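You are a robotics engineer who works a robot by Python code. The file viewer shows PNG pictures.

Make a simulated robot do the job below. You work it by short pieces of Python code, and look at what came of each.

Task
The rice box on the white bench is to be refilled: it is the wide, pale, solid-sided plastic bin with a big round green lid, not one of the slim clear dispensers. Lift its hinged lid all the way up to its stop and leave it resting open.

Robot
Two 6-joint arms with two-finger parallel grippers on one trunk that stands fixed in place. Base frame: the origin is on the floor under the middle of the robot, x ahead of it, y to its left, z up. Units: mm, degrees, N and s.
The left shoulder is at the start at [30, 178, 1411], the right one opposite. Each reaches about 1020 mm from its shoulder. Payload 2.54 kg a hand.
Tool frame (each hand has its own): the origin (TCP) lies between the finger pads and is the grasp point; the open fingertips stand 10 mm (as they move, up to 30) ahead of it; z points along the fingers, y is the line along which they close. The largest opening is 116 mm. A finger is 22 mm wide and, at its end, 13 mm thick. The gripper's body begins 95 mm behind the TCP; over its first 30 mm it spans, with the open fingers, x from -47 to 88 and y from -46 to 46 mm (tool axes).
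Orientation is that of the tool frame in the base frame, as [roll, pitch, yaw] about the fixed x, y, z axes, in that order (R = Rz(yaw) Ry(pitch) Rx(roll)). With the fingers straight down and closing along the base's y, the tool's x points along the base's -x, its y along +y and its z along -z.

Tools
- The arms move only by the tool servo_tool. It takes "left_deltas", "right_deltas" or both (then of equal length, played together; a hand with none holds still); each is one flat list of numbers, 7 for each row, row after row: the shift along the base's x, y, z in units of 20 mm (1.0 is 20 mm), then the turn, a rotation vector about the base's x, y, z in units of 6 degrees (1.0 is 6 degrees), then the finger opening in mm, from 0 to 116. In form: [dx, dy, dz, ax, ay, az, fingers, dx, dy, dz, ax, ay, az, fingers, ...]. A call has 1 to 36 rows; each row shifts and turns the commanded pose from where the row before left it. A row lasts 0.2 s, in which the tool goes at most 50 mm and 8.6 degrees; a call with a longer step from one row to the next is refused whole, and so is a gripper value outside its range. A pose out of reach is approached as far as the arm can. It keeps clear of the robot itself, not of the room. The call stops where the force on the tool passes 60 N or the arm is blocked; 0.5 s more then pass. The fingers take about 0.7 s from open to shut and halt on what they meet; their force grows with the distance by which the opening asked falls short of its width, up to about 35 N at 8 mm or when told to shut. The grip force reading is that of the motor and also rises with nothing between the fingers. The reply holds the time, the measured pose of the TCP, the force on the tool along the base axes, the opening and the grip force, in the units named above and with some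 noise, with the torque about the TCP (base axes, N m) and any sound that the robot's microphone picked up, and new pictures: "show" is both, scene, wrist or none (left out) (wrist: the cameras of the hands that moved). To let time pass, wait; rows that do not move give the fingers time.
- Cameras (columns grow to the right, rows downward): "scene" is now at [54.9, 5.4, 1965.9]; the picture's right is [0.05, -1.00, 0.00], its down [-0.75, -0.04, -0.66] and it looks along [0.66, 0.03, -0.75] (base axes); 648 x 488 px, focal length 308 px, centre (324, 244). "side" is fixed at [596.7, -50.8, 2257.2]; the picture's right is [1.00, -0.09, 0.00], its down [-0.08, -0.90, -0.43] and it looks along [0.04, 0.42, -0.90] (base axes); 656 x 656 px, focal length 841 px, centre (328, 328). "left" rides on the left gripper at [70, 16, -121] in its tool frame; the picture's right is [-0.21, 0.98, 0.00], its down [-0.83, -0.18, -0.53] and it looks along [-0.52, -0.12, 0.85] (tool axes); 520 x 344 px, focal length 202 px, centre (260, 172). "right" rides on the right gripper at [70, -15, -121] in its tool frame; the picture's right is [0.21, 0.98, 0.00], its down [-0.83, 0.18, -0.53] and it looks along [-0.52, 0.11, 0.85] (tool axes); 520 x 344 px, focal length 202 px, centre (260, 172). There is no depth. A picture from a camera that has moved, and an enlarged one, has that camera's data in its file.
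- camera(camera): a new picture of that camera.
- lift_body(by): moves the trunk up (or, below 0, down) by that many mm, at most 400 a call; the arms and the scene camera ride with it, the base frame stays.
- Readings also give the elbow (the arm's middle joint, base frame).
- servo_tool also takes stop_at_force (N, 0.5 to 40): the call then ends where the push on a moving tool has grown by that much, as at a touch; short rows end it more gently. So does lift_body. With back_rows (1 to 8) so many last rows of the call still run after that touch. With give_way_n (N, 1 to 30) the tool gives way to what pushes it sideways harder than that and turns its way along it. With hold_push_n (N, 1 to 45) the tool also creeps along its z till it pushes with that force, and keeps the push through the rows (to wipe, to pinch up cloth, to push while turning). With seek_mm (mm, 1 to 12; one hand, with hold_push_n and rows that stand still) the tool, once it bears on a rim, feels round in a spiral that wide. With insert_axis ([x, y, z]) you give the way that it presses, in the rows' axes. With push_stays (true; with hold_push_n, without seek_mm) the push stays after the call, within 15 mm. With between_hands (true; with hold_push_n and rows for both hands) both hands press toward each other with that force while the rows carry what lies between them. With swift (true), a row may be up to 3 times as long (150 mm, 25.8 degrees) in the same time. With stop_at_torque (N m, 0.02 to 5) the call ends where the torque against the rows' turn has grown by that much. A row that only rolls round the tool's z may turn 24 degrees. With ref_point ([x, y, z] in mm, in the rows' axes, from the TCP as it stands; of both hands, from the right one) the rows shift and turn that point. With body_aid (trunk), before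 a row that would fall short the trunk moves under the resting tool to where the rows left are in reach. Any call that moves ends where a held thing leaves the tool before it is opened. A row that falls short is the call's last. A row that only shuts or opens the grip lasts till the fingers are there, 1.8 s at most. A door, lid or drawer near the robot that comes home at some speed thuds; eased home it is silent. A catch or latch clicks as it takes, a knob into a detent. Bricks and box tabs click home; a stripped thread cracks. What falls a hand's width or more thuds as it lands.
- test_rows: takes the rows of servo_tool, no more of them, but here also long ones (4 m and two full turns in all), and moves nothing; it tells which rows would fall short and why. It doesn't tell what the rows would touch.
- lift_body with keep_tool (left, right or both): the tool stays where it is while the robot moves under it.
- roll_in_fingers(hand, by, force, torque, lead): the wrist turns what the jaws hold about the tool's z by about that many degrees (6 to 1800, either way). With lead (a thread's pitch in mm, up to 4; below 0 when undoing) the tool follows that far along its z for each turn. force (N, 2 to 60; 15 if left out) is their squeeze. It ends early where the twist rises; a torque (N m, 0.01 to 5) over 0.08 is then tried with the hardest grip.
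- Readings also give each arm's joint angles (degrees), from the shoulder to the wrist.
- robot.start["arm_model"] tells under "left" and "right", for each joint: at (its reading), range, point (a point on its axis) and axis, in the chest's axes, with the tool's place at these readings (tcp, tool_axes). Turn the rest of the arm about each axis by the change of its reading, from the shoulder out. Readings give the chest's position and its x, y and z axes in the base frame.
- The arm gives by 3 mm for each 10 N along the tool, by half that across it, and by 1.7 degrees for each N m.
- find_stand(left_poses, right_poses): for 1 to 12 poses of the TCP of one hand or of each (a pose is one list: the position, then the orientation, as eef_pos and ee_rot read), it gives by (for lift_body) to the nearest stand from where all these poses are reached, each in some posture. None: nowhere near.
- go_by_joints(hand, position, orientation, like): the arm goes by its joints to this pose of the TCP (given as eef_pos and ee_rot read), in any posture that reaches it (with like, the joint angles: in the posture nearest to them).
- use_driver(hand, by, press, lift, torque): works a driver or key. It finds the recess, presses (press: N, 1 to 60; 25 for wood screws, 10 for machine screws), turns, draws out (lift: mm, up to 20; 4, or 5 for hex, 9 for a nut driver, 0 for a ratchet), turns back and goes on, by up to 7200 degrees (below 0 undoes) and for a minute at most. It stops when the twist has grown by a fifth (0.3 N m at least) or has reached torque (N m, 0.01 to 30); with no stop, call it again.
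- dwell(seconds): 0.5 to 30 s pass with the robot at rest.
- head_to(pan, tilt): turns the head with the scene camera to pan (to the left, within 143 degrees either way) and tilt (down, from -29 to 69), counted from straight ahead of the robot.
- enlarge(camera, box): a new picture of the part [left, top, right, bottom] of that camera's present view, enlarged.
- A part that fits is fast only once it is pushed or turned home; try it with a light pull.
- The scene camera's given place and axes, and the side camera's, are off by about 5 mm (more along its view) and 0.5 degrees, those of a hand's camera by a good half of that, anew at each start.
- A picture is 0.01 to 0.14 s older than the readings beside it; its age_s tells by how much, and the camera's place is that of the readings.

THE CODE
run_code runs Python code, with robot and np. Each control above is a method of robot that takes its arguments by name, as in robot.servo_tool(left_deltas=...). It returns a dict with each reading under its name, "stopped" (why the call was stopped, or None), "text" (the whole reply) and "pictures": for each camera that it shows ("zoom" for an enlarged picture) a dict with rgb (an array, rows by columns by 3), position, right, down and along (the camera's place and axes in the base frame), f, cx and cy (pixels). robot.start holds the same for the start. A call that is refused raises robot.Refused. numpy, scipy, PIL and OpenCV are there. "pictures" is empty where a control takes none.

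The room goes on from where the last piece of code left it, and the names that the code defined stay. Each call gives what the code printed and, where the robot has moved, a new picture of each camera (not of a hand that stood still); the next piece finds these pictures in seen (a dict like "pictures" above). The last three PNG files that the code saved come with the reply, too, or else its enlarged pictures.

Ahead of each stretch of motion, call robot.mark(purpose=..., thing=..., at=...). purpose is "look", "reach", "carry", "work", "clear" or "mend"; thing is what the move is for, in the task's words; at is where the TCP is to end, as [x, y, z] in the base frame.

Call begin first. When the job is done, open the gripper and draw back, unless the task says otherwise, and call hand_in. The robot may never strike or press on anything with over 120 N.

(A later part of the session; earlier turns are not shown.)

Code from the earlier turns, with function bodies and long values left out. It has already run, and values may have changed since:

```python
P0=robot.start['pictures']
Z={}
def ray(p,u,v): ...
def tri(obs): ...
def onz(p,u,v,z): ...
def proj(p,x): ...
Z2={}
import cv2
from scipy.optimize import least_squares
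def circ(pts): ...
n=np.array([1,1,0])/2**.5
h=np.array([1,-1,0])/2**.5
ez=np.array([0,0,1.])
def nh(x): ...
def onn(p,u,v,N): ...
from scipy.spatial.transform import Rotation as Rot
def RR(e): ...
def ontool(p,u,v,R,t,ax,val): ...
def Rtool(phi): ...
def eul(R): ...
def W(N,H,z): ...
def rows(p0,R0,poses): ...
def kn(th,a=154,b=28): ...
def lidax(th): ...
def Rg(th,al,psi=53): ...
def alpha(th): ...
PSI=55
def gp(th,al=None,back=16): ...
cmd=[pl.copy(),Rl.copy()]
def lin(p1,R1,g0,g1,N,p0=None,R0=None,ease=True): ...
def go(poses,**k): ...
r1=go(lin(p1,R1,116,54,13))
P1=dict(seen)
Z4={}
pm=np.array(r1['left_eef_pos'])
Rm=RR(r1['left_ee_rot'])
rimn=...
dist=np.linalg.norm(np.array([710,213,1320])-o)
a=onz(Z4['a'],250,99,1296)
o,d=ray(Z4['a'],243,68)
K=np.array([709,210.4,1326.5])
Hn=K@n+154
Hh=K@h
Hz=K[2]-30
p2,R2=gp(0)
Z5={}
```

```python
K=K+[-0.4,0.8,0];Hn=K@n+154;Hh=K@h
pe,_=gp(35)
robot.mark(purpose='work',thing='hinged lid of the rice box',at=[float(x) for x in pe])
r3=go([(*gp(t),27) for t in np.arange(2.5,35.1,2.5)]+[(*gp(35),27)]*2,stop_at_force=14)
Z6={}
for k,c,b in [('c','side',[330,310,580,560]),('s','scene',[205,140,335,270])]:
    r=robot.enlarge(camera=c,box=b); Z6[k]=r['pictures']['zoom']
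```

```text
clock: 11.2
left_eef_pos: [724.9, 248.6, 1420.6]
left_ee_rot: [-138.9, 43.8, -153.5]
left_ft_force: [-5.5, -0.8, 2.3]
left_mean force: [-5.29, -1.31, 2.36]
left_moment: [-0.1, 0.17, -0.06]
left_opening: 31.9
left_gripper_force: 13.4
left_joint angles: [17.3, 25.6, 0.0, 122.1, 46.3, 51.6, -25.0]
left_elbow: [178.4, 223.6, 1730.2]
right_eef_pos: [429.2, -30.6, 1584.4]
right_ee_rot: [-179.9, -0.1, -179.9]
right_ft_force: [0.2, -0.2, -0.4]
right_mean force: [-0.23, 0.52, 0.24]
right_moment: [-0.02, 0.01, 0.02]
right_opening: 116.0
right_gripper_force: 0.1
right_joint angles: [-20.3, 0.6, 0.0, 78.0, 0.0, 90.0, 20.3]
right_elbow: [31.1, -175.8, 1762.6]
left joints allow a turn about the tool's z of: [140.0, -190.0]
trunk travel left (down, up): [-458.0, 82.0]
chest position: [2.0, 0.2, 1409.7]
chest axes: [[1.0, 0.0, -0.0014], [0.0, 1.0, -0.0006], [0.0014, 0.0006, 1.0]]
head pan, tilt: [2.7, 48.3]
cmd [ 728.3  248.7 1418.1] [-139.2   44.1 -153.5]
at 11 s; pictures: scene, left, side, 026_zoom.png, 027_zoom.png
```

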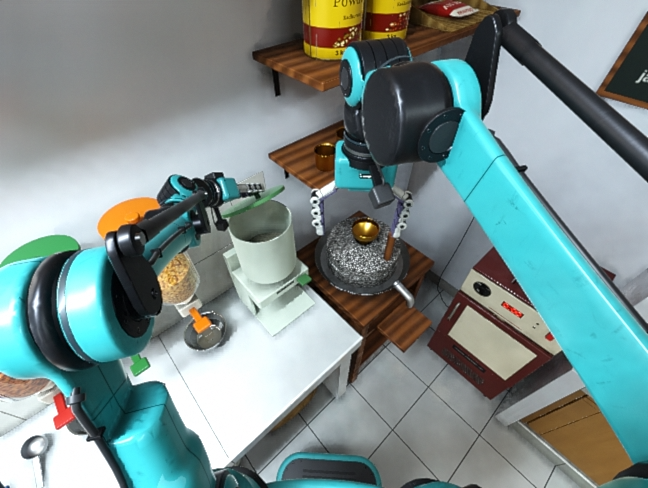

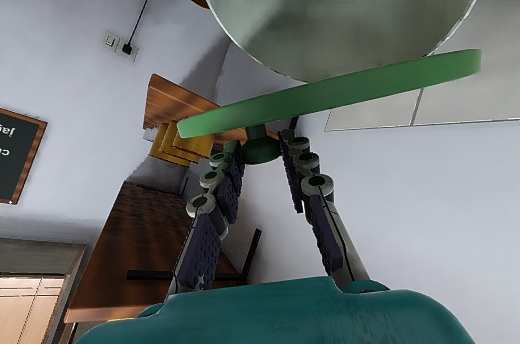

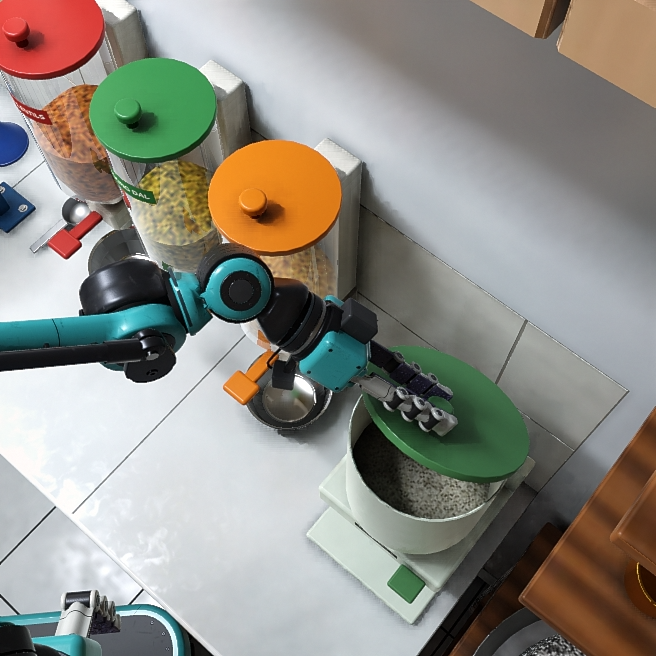

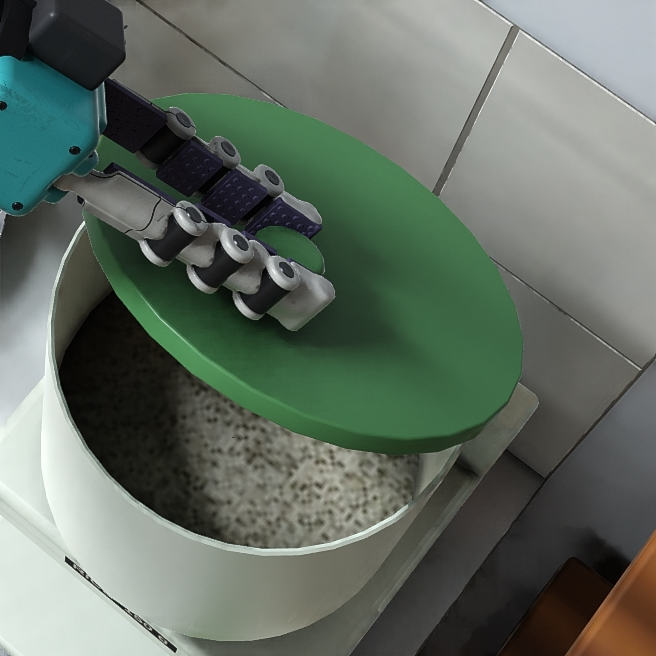

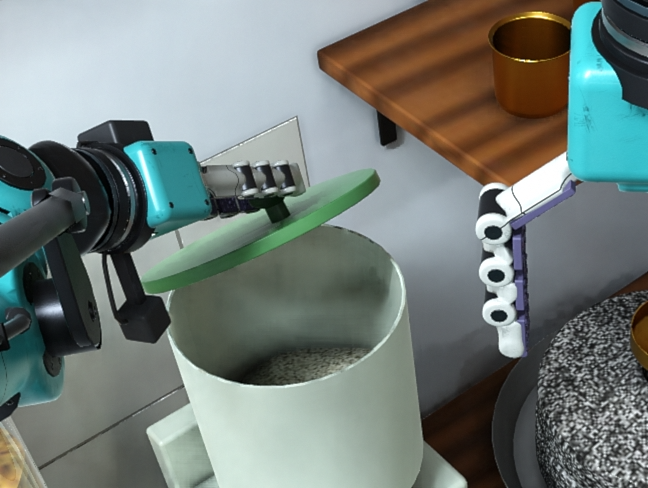

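```python
P3=dict(seen)
from scipy.spatial import ConvexHull
C0=np.array([K[0],K[1],1301.5])+51*n
ang=np.radians(np.arange(0,360,3))
def lidpts(th,hn,hz,C=C0,Rr=102.5,T=12):
    pts=np.concatenate([C+np.outer(np.cos(ang),n)*Rr+np.outer(np.sin(ang),h)*Rr-ez*t for t in (0.7,T-0.7)])
    Hp=W(hn,0,hz);R=Rot.from_rotvec(-h*np.radians(th)).as_matrix()
    return (pts-Hp)@R.T+Hp
def sil(p,pts,uv):
    q=proj(p,pts);eq=ConvexHull(q).equations
    d=(np.array(uv)@eq[:,:2].T+eq[:,2]).max(1)
    return d*np.linalg.norm(pts.mean(0)-p['position'])/p['f']
def greenedge(p,pts,tol=6):
    im=cv2.GaussianBlur(p['rgb'].astype(np.float32),(0,0),0.8)
    g=(im[...,1]-np.maximum(im[...,0],im[...,2]))/(im[...,1]+8)
    m=(g>0.14).astype('uint8')
    cs=cv2.findContours(m,cv2.RETR_EXTERNAL,cv2.CHAIN_APPROX_NONE)[0]
    uv=np.concatenate([c[:,0] for c in cs if len(c)>80]).astype(float)+.5
    return uv[np.abs(sil(p,pts,uv))<tol]
def shifted(p,s):
    q=dict(p);q['position']=p['position']+s[0]*p['right']+s[1]*p['down']+s[2]*p['along'];return q
OFF={}
for k,p in [('side',Z['side']),('scene',Z['scene']),('left',Z4['a'])]:
    pts=lidpts(0,804,1296);uv=greenedge(p,pts,16)
    s=least_squares(lambda s:np.r_[sil(shifted(p,s),pts,uv),s*0.3],np.zeros(3),loss='cauchy',f_scale=1.);OFF[k]=s.x;print(k,s.x.round(1),np.median(abs(s.fun)).round(2))
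def fit(views,x0,fixh=False):
    vs=[shifted(p,OFF[k]) for k,p in views];x=np.array(x0,float)
    for tol in (10,4):
        uvs=[greenedge(p,lidpts(*x),tol) for p in vs]
        f=lambda x:np.concatenate([sil(p,lidpts(*x),uv) for p,uv in zip(vs,uvs)])
        if fixh:
            s=least_squares(lambda t:f([t[0],*x0[1:]]),x[:1],loss='cauchy',f_scale=.7);x=np.r_[s.x,x0[1:]]
        else:
            s=least_squares(f,x,loss='cauchy',f_scale=.7);x=s.x
    return x.round(1),np.median(abs(s.fun)).round(2),[len(u) for u in uvs]
V=[('side',Z6['c']),('scene',Z6['s']),('left',P3['left'])]
print(C0@n+102.5)
print(fit(V,[35,804,1296]),fit(V[:2],[35,804,1296]),fit([V[0],V[2]],[35,804,1296]))
```

```text
side [-3.   0.3 -4.3] 0.25
scene [-6.3  2.4 -7.6] 0.34
left [-1.3  0.6 -2.9] 0.47
803.8968173353863
(array([  35.5,  803.4, 1301.6]), np.float64(0.41), [1046, 367, 619]) (array([  35.4,  806.1, 1303.6]), np.float64(0.33), [1038, 360]) (array([  35.4,  803.6, 1301.7]), np.float64(0.33), [1046, 619])
at 11 s; pictures: none, as the robot has not moved
```

```python
Hz=1301.5;Hh-=0.7
def alpha(th): return float(np.interp(th,[35,90],[16.15,-8]))
def gp(th,al=None,back=16):
    R=Rg(th,alpha(th) if al is None else al,PSI);return kn(th,154,25)-back*R[:,2],R
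pe,_=gp(90)
robot.mark(purpose='work',thing='hinged lid of the rice box',at=[float(x) for x in pe])
r4=go([(*gp(t),27) for t in np.arange(37.5,90.1,2.5)]+[(*gp(90),27)]*2,stop_at_force=12)
Z7={}
for k,c,b in [('c','side',[330,220,630,520]),('s','scene',[185,105,335,255])]:
    r=robot.enlarge(camera=c,box=b); Z7[k]=r['pictures']['zoom']
print(fit([('side',Z7['c']),('scene',Z7['s'])],[90,804,1301.5]))
```

```text
clock: 17.9
left_eef_pos: [820.0, 348.2, 1465.3]
left_ee_rot: [-124.7, 4.2, -128.5]
left_ft_force: [-2.3, 2.1, 3.0]
left_mean force: [-2.39, 1.8, 3.15]
left_moment: [-0.08, 0.04, 0.0]
left_opening: 31.9
left_gripper_force: 13.8
left_joint angles: [24.6, 47.6, 0.0, 97.1, 51.5, 65.7, 12.8]
left_elbow: [265.2, 288.4, 1651.2]
right_eef_pos: [429.4, -29.3, 1584.4]
right_ee_rot: [-179.9, -0.1, -179.9]
right_ft_force: [-0.2, 0.0, -0.1]
right_mean force: [-0.23, 0.35, -0.23]
right_moment: [-0.01, 0.02, 0.01]
right_opening: 116.0
right_gripper_force: 0.0
right_joint angles: [-20.3, 0.3, 0.0, 78.0, 0.0, 90.0, 20.3]
right_elbow: [33.2, -177.4, 1764.9]
left joints allow a turn about the tool's z of: [180.0, -160.0]
trunk travel left (down, up): [-458.0, 82.0]
chest position: [2.9, 2.6, 1409.2]
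chest axes: [[1.0, 0.0, -0.0023], [0.0, 1.0, -0.0014], [0.0023, 0.0014, 1.0]]
head pan, tilt: [2.7, 48.3]
cmd [ 823.9  345.9 1464.6] [-124.7    4.6 -128.4]
(array([  90. ,  805.1, 1301.7]), np.float64(0.35), [867, 577])
at 18 s; pictures: scene, left, side, 030_zoom.png, 031_zoom.png
```

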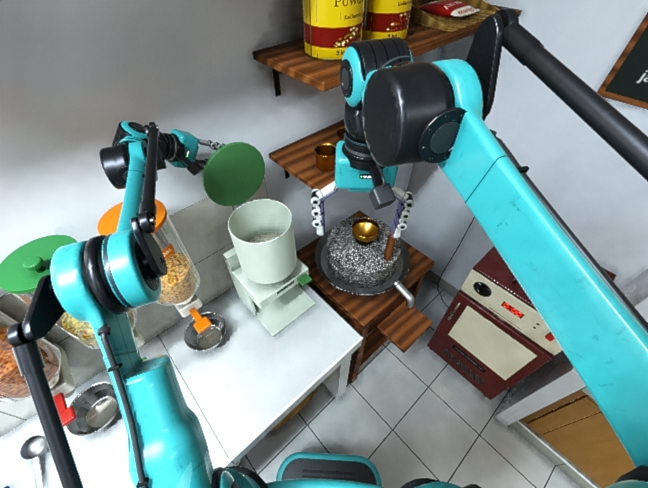

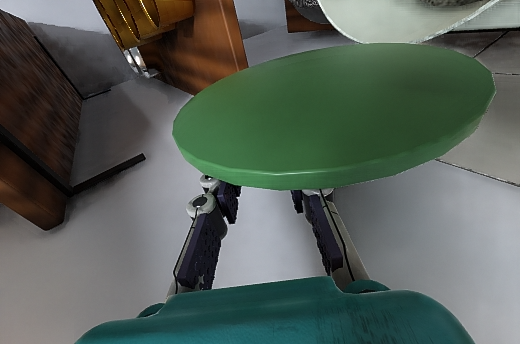

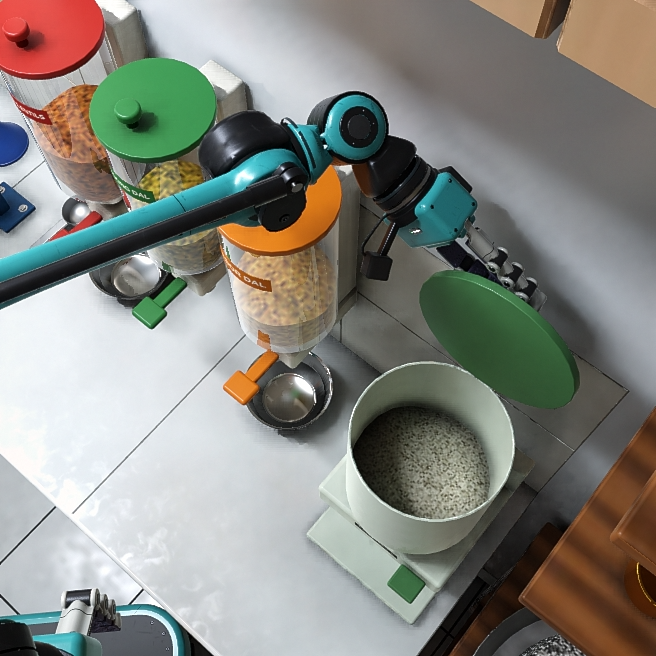

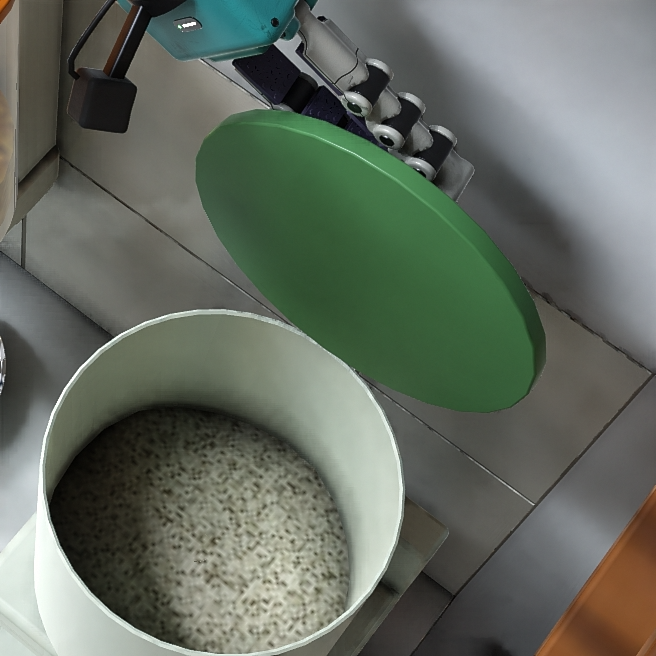

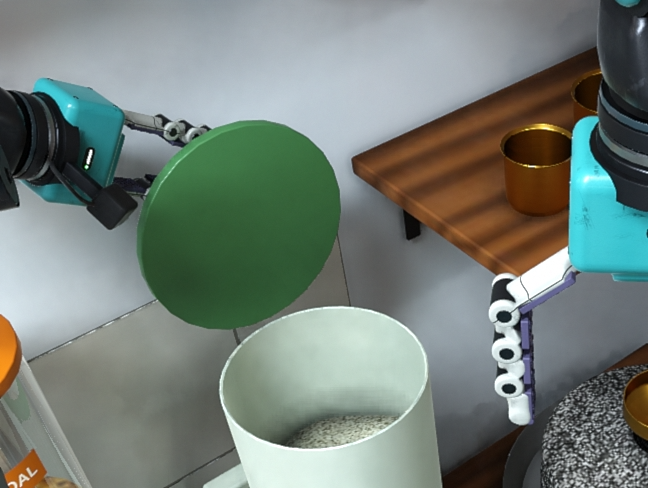

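```python
P4=dict(seen)
for uv in [(438,160),(519,185)]: print(nh(onz(P4['left'],*uv,1298.5)))
print('bracket end',[ (nh(x[0]),x[1]) for x in [tri([(P4['left'],145,157),(P0['scene'],277,95)]),tri([(P4['left'],145,157),(P1['left'],312,221)]),tri([(P4['left'],145,157),(P3['left'],262,231)])]])
for t,a in [(90,-8),(95,-9),(98,-10),(100,-10),(102,-11),(105,-12)]:
    p,R=gp(t,a);w=p-245*R[:,2];r=np.hypot(w[0]-30,w[1]-178)
    print(t,a,'wrist',nh(w),'stretch',round(np.hypot(r-100,w[2]-1411)),'box',nh(p+R@[-47,-15,-107]),nh(p+R@[-47,-15,-140]),'body',nh(p+R@[-32,-46,-100]))
for k,c,b in [('d','side',[300,80,560,340]),('l','left',[150,120,390,280])]:
    r=robot.enlarge(camera=c,box=b); Z7[k]=r['pictures']['zoom']
```

```text
[ 898.   276.9 1298.5]
[ 897.2  221.2 1298.5]
bracket end [(array([ 902.3,  611.9, 1540.3]), [0.0, 0.0]), (array([ 891.5,  581.1, 1535.9]), [3.6, 3.6]), (array([ 889.5,  579. , 1536.8]), [2.1, 2.1])]
90 -8 wrist [ 793.1  139.3 1603.7] stretch 621 box [ 858.8  254.5 1541.4] [ 854.2  227.7 1560.1] body [ 844.9  279.7 1561.6]
95 -9 wrist [ 814.9  139.8 1603.6] stretch 641 box [ 877.3  254.1 1536.2] [ 873.8  227.4 1555.3] body [ 865.4  279.4 1557.4]
98 -10 wrist [ 826.2  140.5 1602.8] stretch 651 box [ 887.3  253.7 1532.7] [ 884.2  227.1 1551.9] body [ 876.7  279.3 1554.3]
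100 -10 wrist [ 836.7  140.5 1601.9] stretch 660 box [ 895.3  253.7 1529.6] [ 892.9  227.1 1549. ] body [ 885.4  279.3 1551.6]
102 -11 wrist [ 842.7  141.1 1601. ] stretch 665 box [ 901.1  253.4 1527. ] [ 898.8  226.8 1546.5] body [ 892.1  279.1 1549.2]
105 -12 wrist [ 853.9  141.9 1599.3] stretch 675 box [ 910.6  253.1 1522.4] [ 908.8  226.6 1542.1] body [ 902.9  279.  1544.9]
at 18 s; pictures: 033_zoom.png, 034_zoom.png
```

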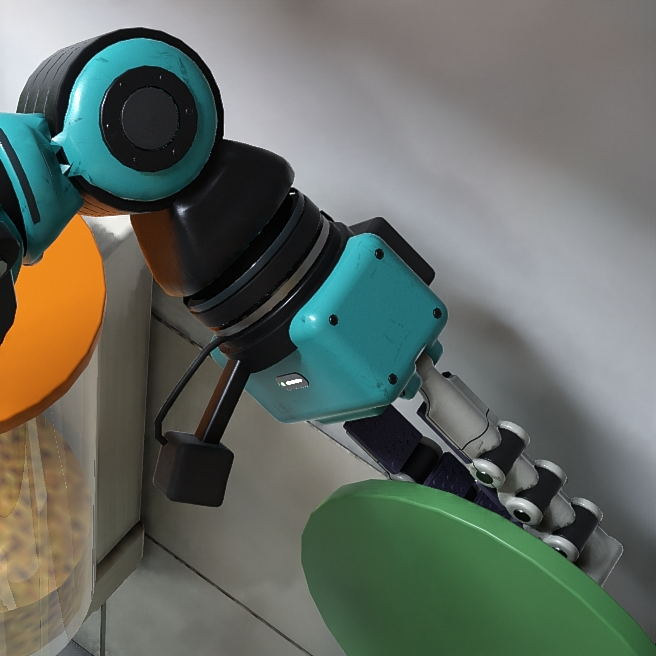

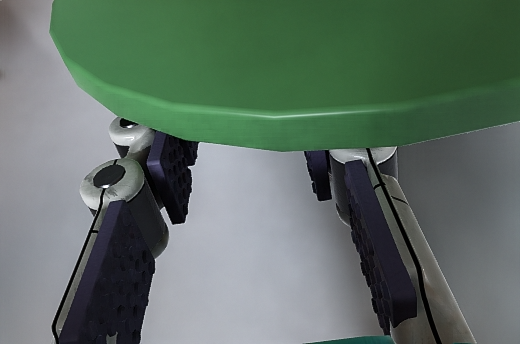

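```python
def alpha(th): return float(np.interp(th,[90,98.5],[-8,-10]))
Hz+=0.4;Hh-=0.6
pe,_=gp(98.5)
robot.mark(purpose='work',thing='hinged lid of the rice box',at=[float(x) for x in pe])
r5=go([(*gp(t),27) for t in np.linspace(90,98.5,8)[1:]]+[(*gp(98.5),27)]*3,stop_at_force=4)
Z8={}
for k,c,b in [('c','side',[330,140,630,440]),('s','scene',[185,105,335,255])]:
    r=robot.enlarge(camera=c,box=b); Z8[k]=r['pictures']['zoom']
print(fit([('side',Z8['c']),('scene',Z8['s'])],[98,805,1301.7],True))
pm=np.array(r5['left_eef_pos']);Rm=RR(r5['left_ee_rot']);print('box',nh(pm+Rm@[-47,-15,-107]))
```

```text
clock: 19.6
left_eef_pos: [830.0, 357.3, 1465.2]
left_ee_rot: [-125.4, -0.4, -127.6]
left_ft_force: [-0.8, 0.0, 0.3]
left_moment: [0.07, 0.16, 0.02]
left_opening: 31.9
left_gripper_force: 13.5
left_joint angles: [25.1, 51.9, 0.0, 93.3, 51.3, 68.1, 16.9]
left_elbow: [278.9, 295.9, 1629.4]
right_eef_pos: [428.2, -30.3, 1584.2]
right_ee_rot: [-179.9, -0.1, -179.9]
right_ft_force: [0.7, 0.0, -0.6]
right_moment: [-0.01, 0.01, -0.03]
right_opening: 116.0
right_gripper_force: 0.1
right_joint angles: [-20.3, 0.4, 0.0, 78.0, -0.1, 90.0, 20.3]
right_elbow: [33.2, -177.4, 1764.9]
left joints allow a turn about the tool's z of: [190.0, -150.0]
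trunk travel left (down, up): [-458.0, 82.0]
chest position: [4.4, 2.8, 1409.1]
chest axes: [[1.0, 0.0, -0.0028], [0.0, 1.0, -0.0013], [0.0028, 0.0013, 1.0]]
head pan, tilt: [2.7, 48.3]
stopped in row 6 (left hand): the force on the tool changed by as much as was asked; the commanded pose now lies on the row's line, as far along as the tool got
cmd [ 830.   357.3 1465.2] [-125.4   -0.4 -127.6]
(array([  94.6,  805. , 1301.7]), np.float64(0.35), [904, 589])
box [ 876.6  250.3 1539.1]
at 20 s; pictures: scene, left, side, 036_zoom.png, 037_zoom.png
```

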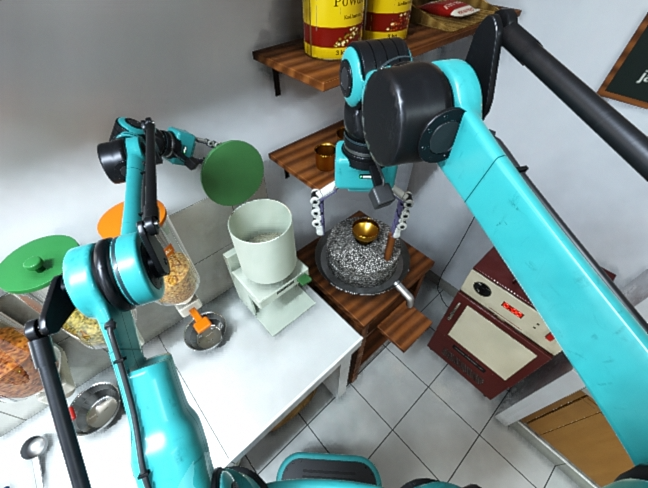

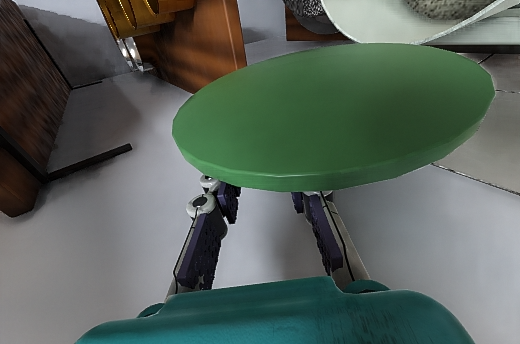

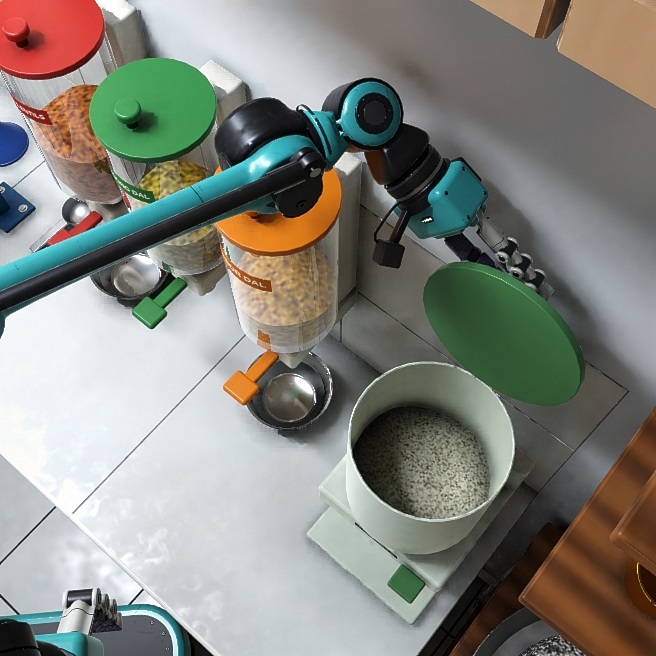

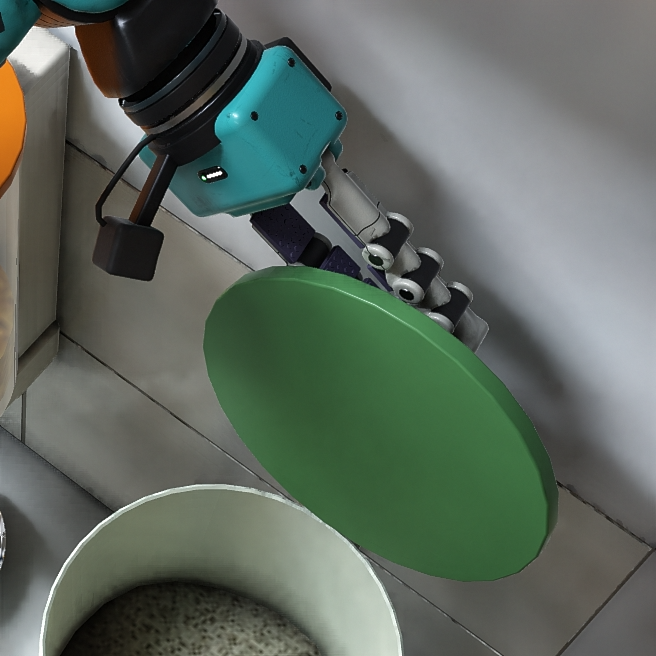

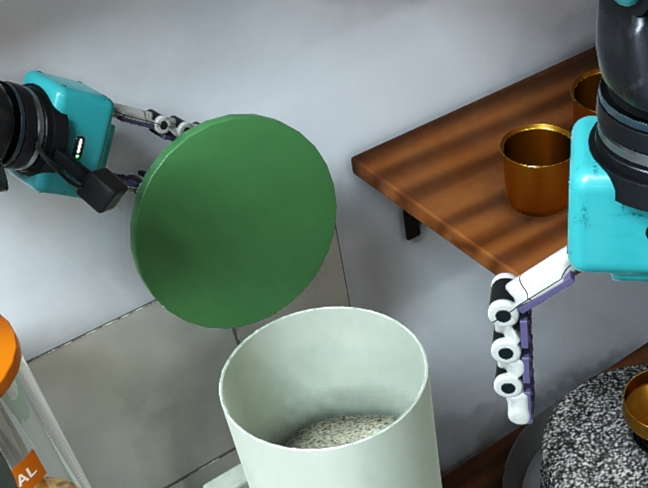

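```python
er,eu=lidax(95)
pt=cmd[0]+3*eu;Rt=cmd[1].copy()
robot.mark(purpose='work',thing='hinged lid of the rice box, against its stop',at=[float(x) for x in pt])
r6=go([(cmd[0]+1.5*eu,Rt,27),(pt,Rt,27)]+[(pt,Rt,27)]*4,stop_at_force=16)
Z9={}
for k,c,b in [('c','side',[330,140,630,440]),('s','scene',[185,105,335,255])]:
    r=robot.enlarge(camera=c,box=b); Z9[k]=r['pictures']['zoom']
print(fit([('side',Z9['c']),('scene',Z9['s'])],[96,805,1301.7],True))
print(nh(r6['left_eef_pos']),nh(r5['left_eef_pos']),nh(r6.get('left_mean force',r6['left_ft_force'])))
```

```text
clock: 21.0
left_eef_pos: [830.1, 357.4, 1465.3]
left_ee_rot: [-125.7, -0.5, -127.5]
left_ft_force: [-7.2, -1.4, -1.6]
left_mean force: [-6.54, -1.28, -1.59]
left_moment: [0.01, 0.0, -0.16]
left_opening: 31.9
left_gripper_force: 13.2
left_joint angles: [25.1, 52.5, 0.0, 92.9, 51.2, 68.2, 17.1]
left_elbow: [284.5, 295.9, 1624.1]
right_eef_pos: [428.3, -29.8, 1585.2]
right_ee_rot: [-179.9, -0.1, -179.9]
right_ft_force: [-0.2, 0.0, 0.6]
right_mean force: [0.25, 0.1, 0.23]
right_moment: [-0.01, 0.04, 0.03]
right_opening: 116.0
right_gripper_force: 0.0
right_joint angles: [-20.3, 0.4, 0.0, 78.0, 0.0, 90.0, 20.3]
right_elbow: [33.2, -177.4, 1764.9]
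left joints allow a turn about the tool's z of: [190.0, -150.0]
trunk travel left (down, up): [-458.0, 82.0]
chest position: [3.8, 0.3, 1410.2]
chest axes: [[1.0, 0.0, -0.0019], [0.0, 1.0, -0.001], [0.0019, 0.001, 1.0]]
head pan, tilt: [2.7, 48.3]
cmd [ 832.1  359.4 1464.9] [-125.4   -0.4 -127.6]
(array([  94.6,  805. , 1301.7]), np.float64(0.36), [906, 588])
[ 839.7  334.2 1465.3] [ 839.5  334.2 1465.2] [-5.5 -3.7 -1.6]
at 21 s; pictures: scene, side, 040_zoom.png, 041_zoom.png
```

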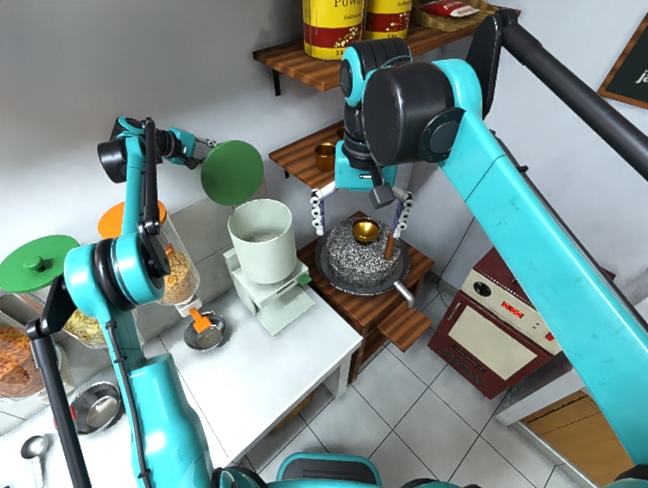

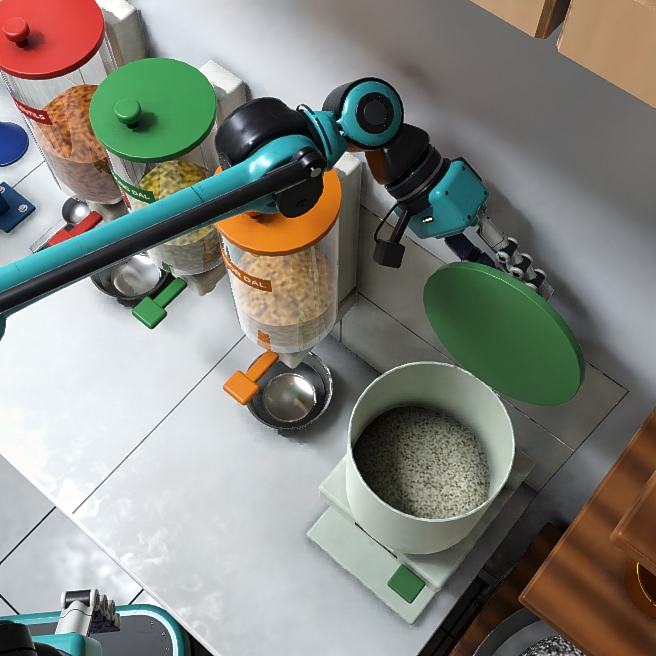

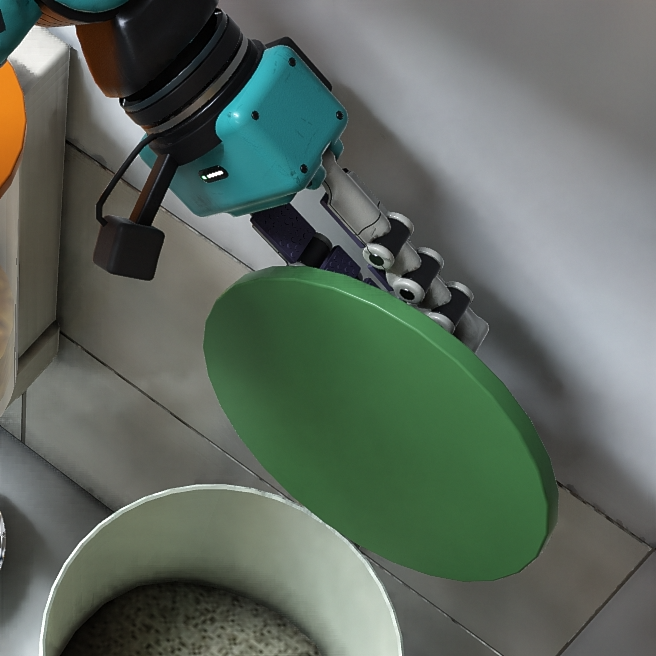

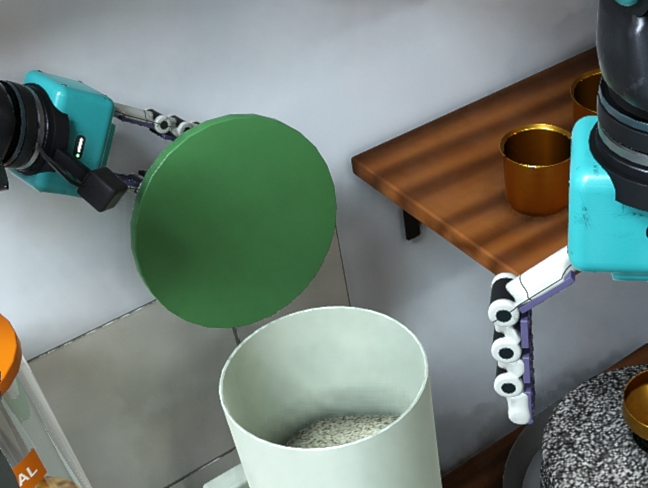

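```python
d=-h*np.sin(np.radians(PSI))+ez*np.cos(np.radians(PSI))
p0=cmd[0].copy()
poses=[(p0,Rt,33),(p0,Rt,42),(p0+0.5*n,Rt,52),(p0+1.5*n+1*d,Rt,52),(p0+2*n+5*d,Rt,52)]
for s,b in [(15,2),(32,2),(54,2),(78,2),(103,1),(126,-4),(144,-18),(156,-42),(163,-74),(166,-108),(167,-136),(167,-150)]:
    poses.append((p0+s*d+b*n,Rt,52))
t=robot.test_rows(left_deltas=rows(cmd[0],cmd[1],poses))['text'];print(t)
if 'every row' in t:
    robot.mark(purpose='clear',thing='hinged lid of the rice box',at=[float(x) for x in poses[-1][0]])
    r7=go(poses)
    r8=robot.dwell(seconds=3);print([l for l in r8['text'].split('\n') if 'sound' in l or 'clock' in l])
    Z10={}
    for k,c,b in [('c','side',[290,240,656,640]),('s','scene',[185,125,335,275])]:
        r=robot.enlarge(camera=c,box=b); Z10[k]=r['pictures']['zoom']
    print(fit([('side',Z10['c']),('scene',Z10['s'])],[94,805,1301.7],True))
```

```text
every row is in reach
clock: 27.0
left_eef_pos: [628.9, 348.7, 1558.6]
left_ee_rot: [-125.4, -0.7, -127.3]
left_ft_force: [-0.3, -0.5, 0.6]
left_moment: [-0.03, 0.01, 0.04]
left_opening: 52.0
left_gripper_force: 0.0
left_joint angles: [33.7, 16.7, 0.0, 97.9, 53.2, 74.8, 11.7]
left_elbow: [116.6, 233.9, 1749.7]
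right_eef_pos: [429.9, -29.8, 1585.0]
right_ee_rot: [-179.9, -0.1, -179.9]
right_ft_force: [1.3, 0.2, -0.3]
right_moment: [-0.01, 0.06, -0.03]
right_opening: 116.0
right_gripper_force: 0.0
right_joint angles: [-20.3, 0.5, 0.0, 78.0, 0.0, 90.0, 20.3]
right_elbow: [35.7, -177.9, 1764.1]
left joints allow a turn about the tool's z of: [180.0, -160.0]
trunk travel left (down, up): [-458.0, 82.0]
chest position: [2.6, 1.2, 1410.2]
chest axes: [[1.0, 0.0, -0.0023], [0.0, 1.0, -0.001], [0.0023, 0.001, 1.0]]
head pan, tilt: [2.7, 48.3]
cmd [ 629.3  350.1 1560.7] [-125.4   -0.4 -127.6]
['clock: 30.0']
(array([  94.5,  805. , 1301.7]), np.float64(0.44), [679, 590])
at 30 s; pictures: scene, left, side, 046_zoom.png, 047_zoom.png
```

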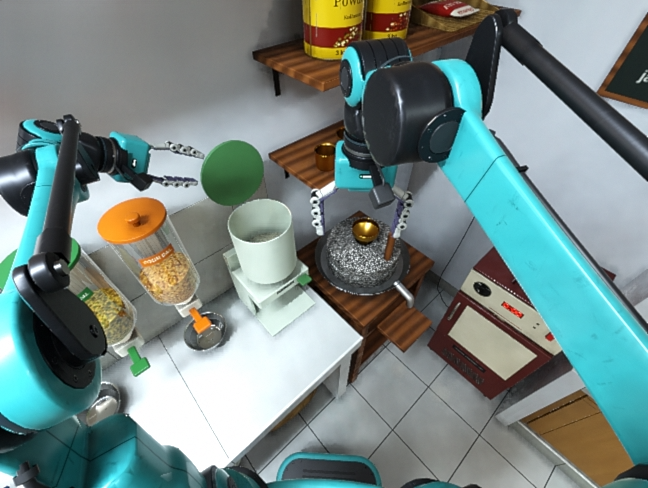

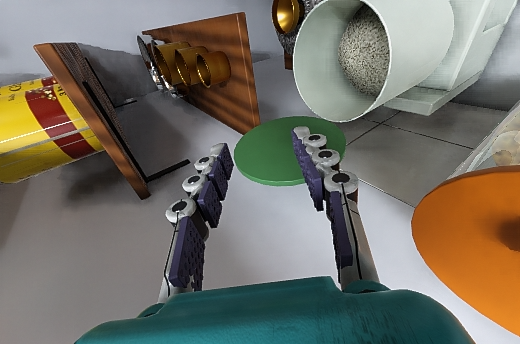

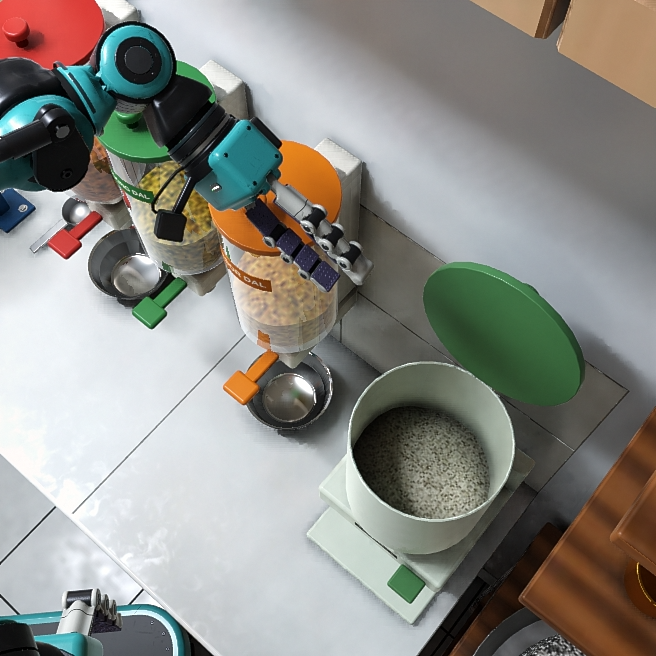

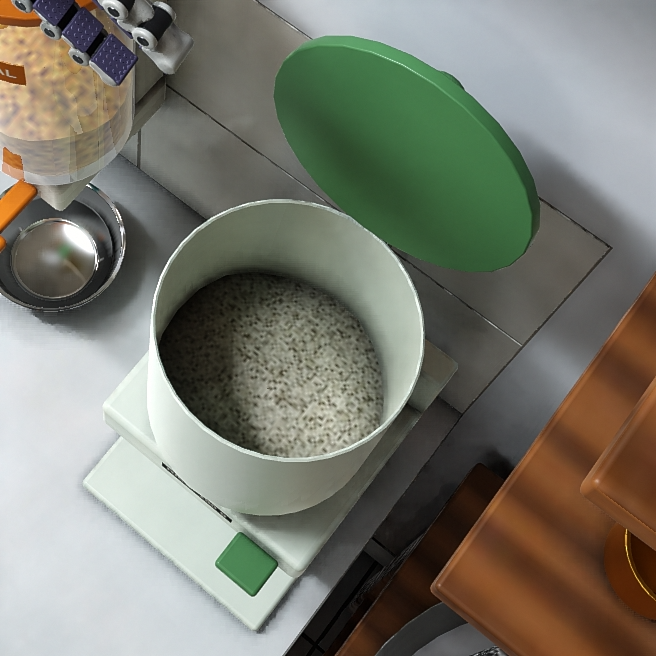

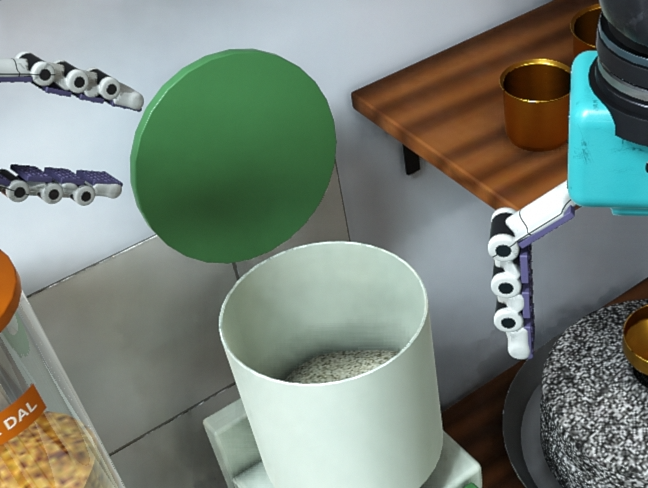

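Request:
hand_in()

```text
Handed in.
```

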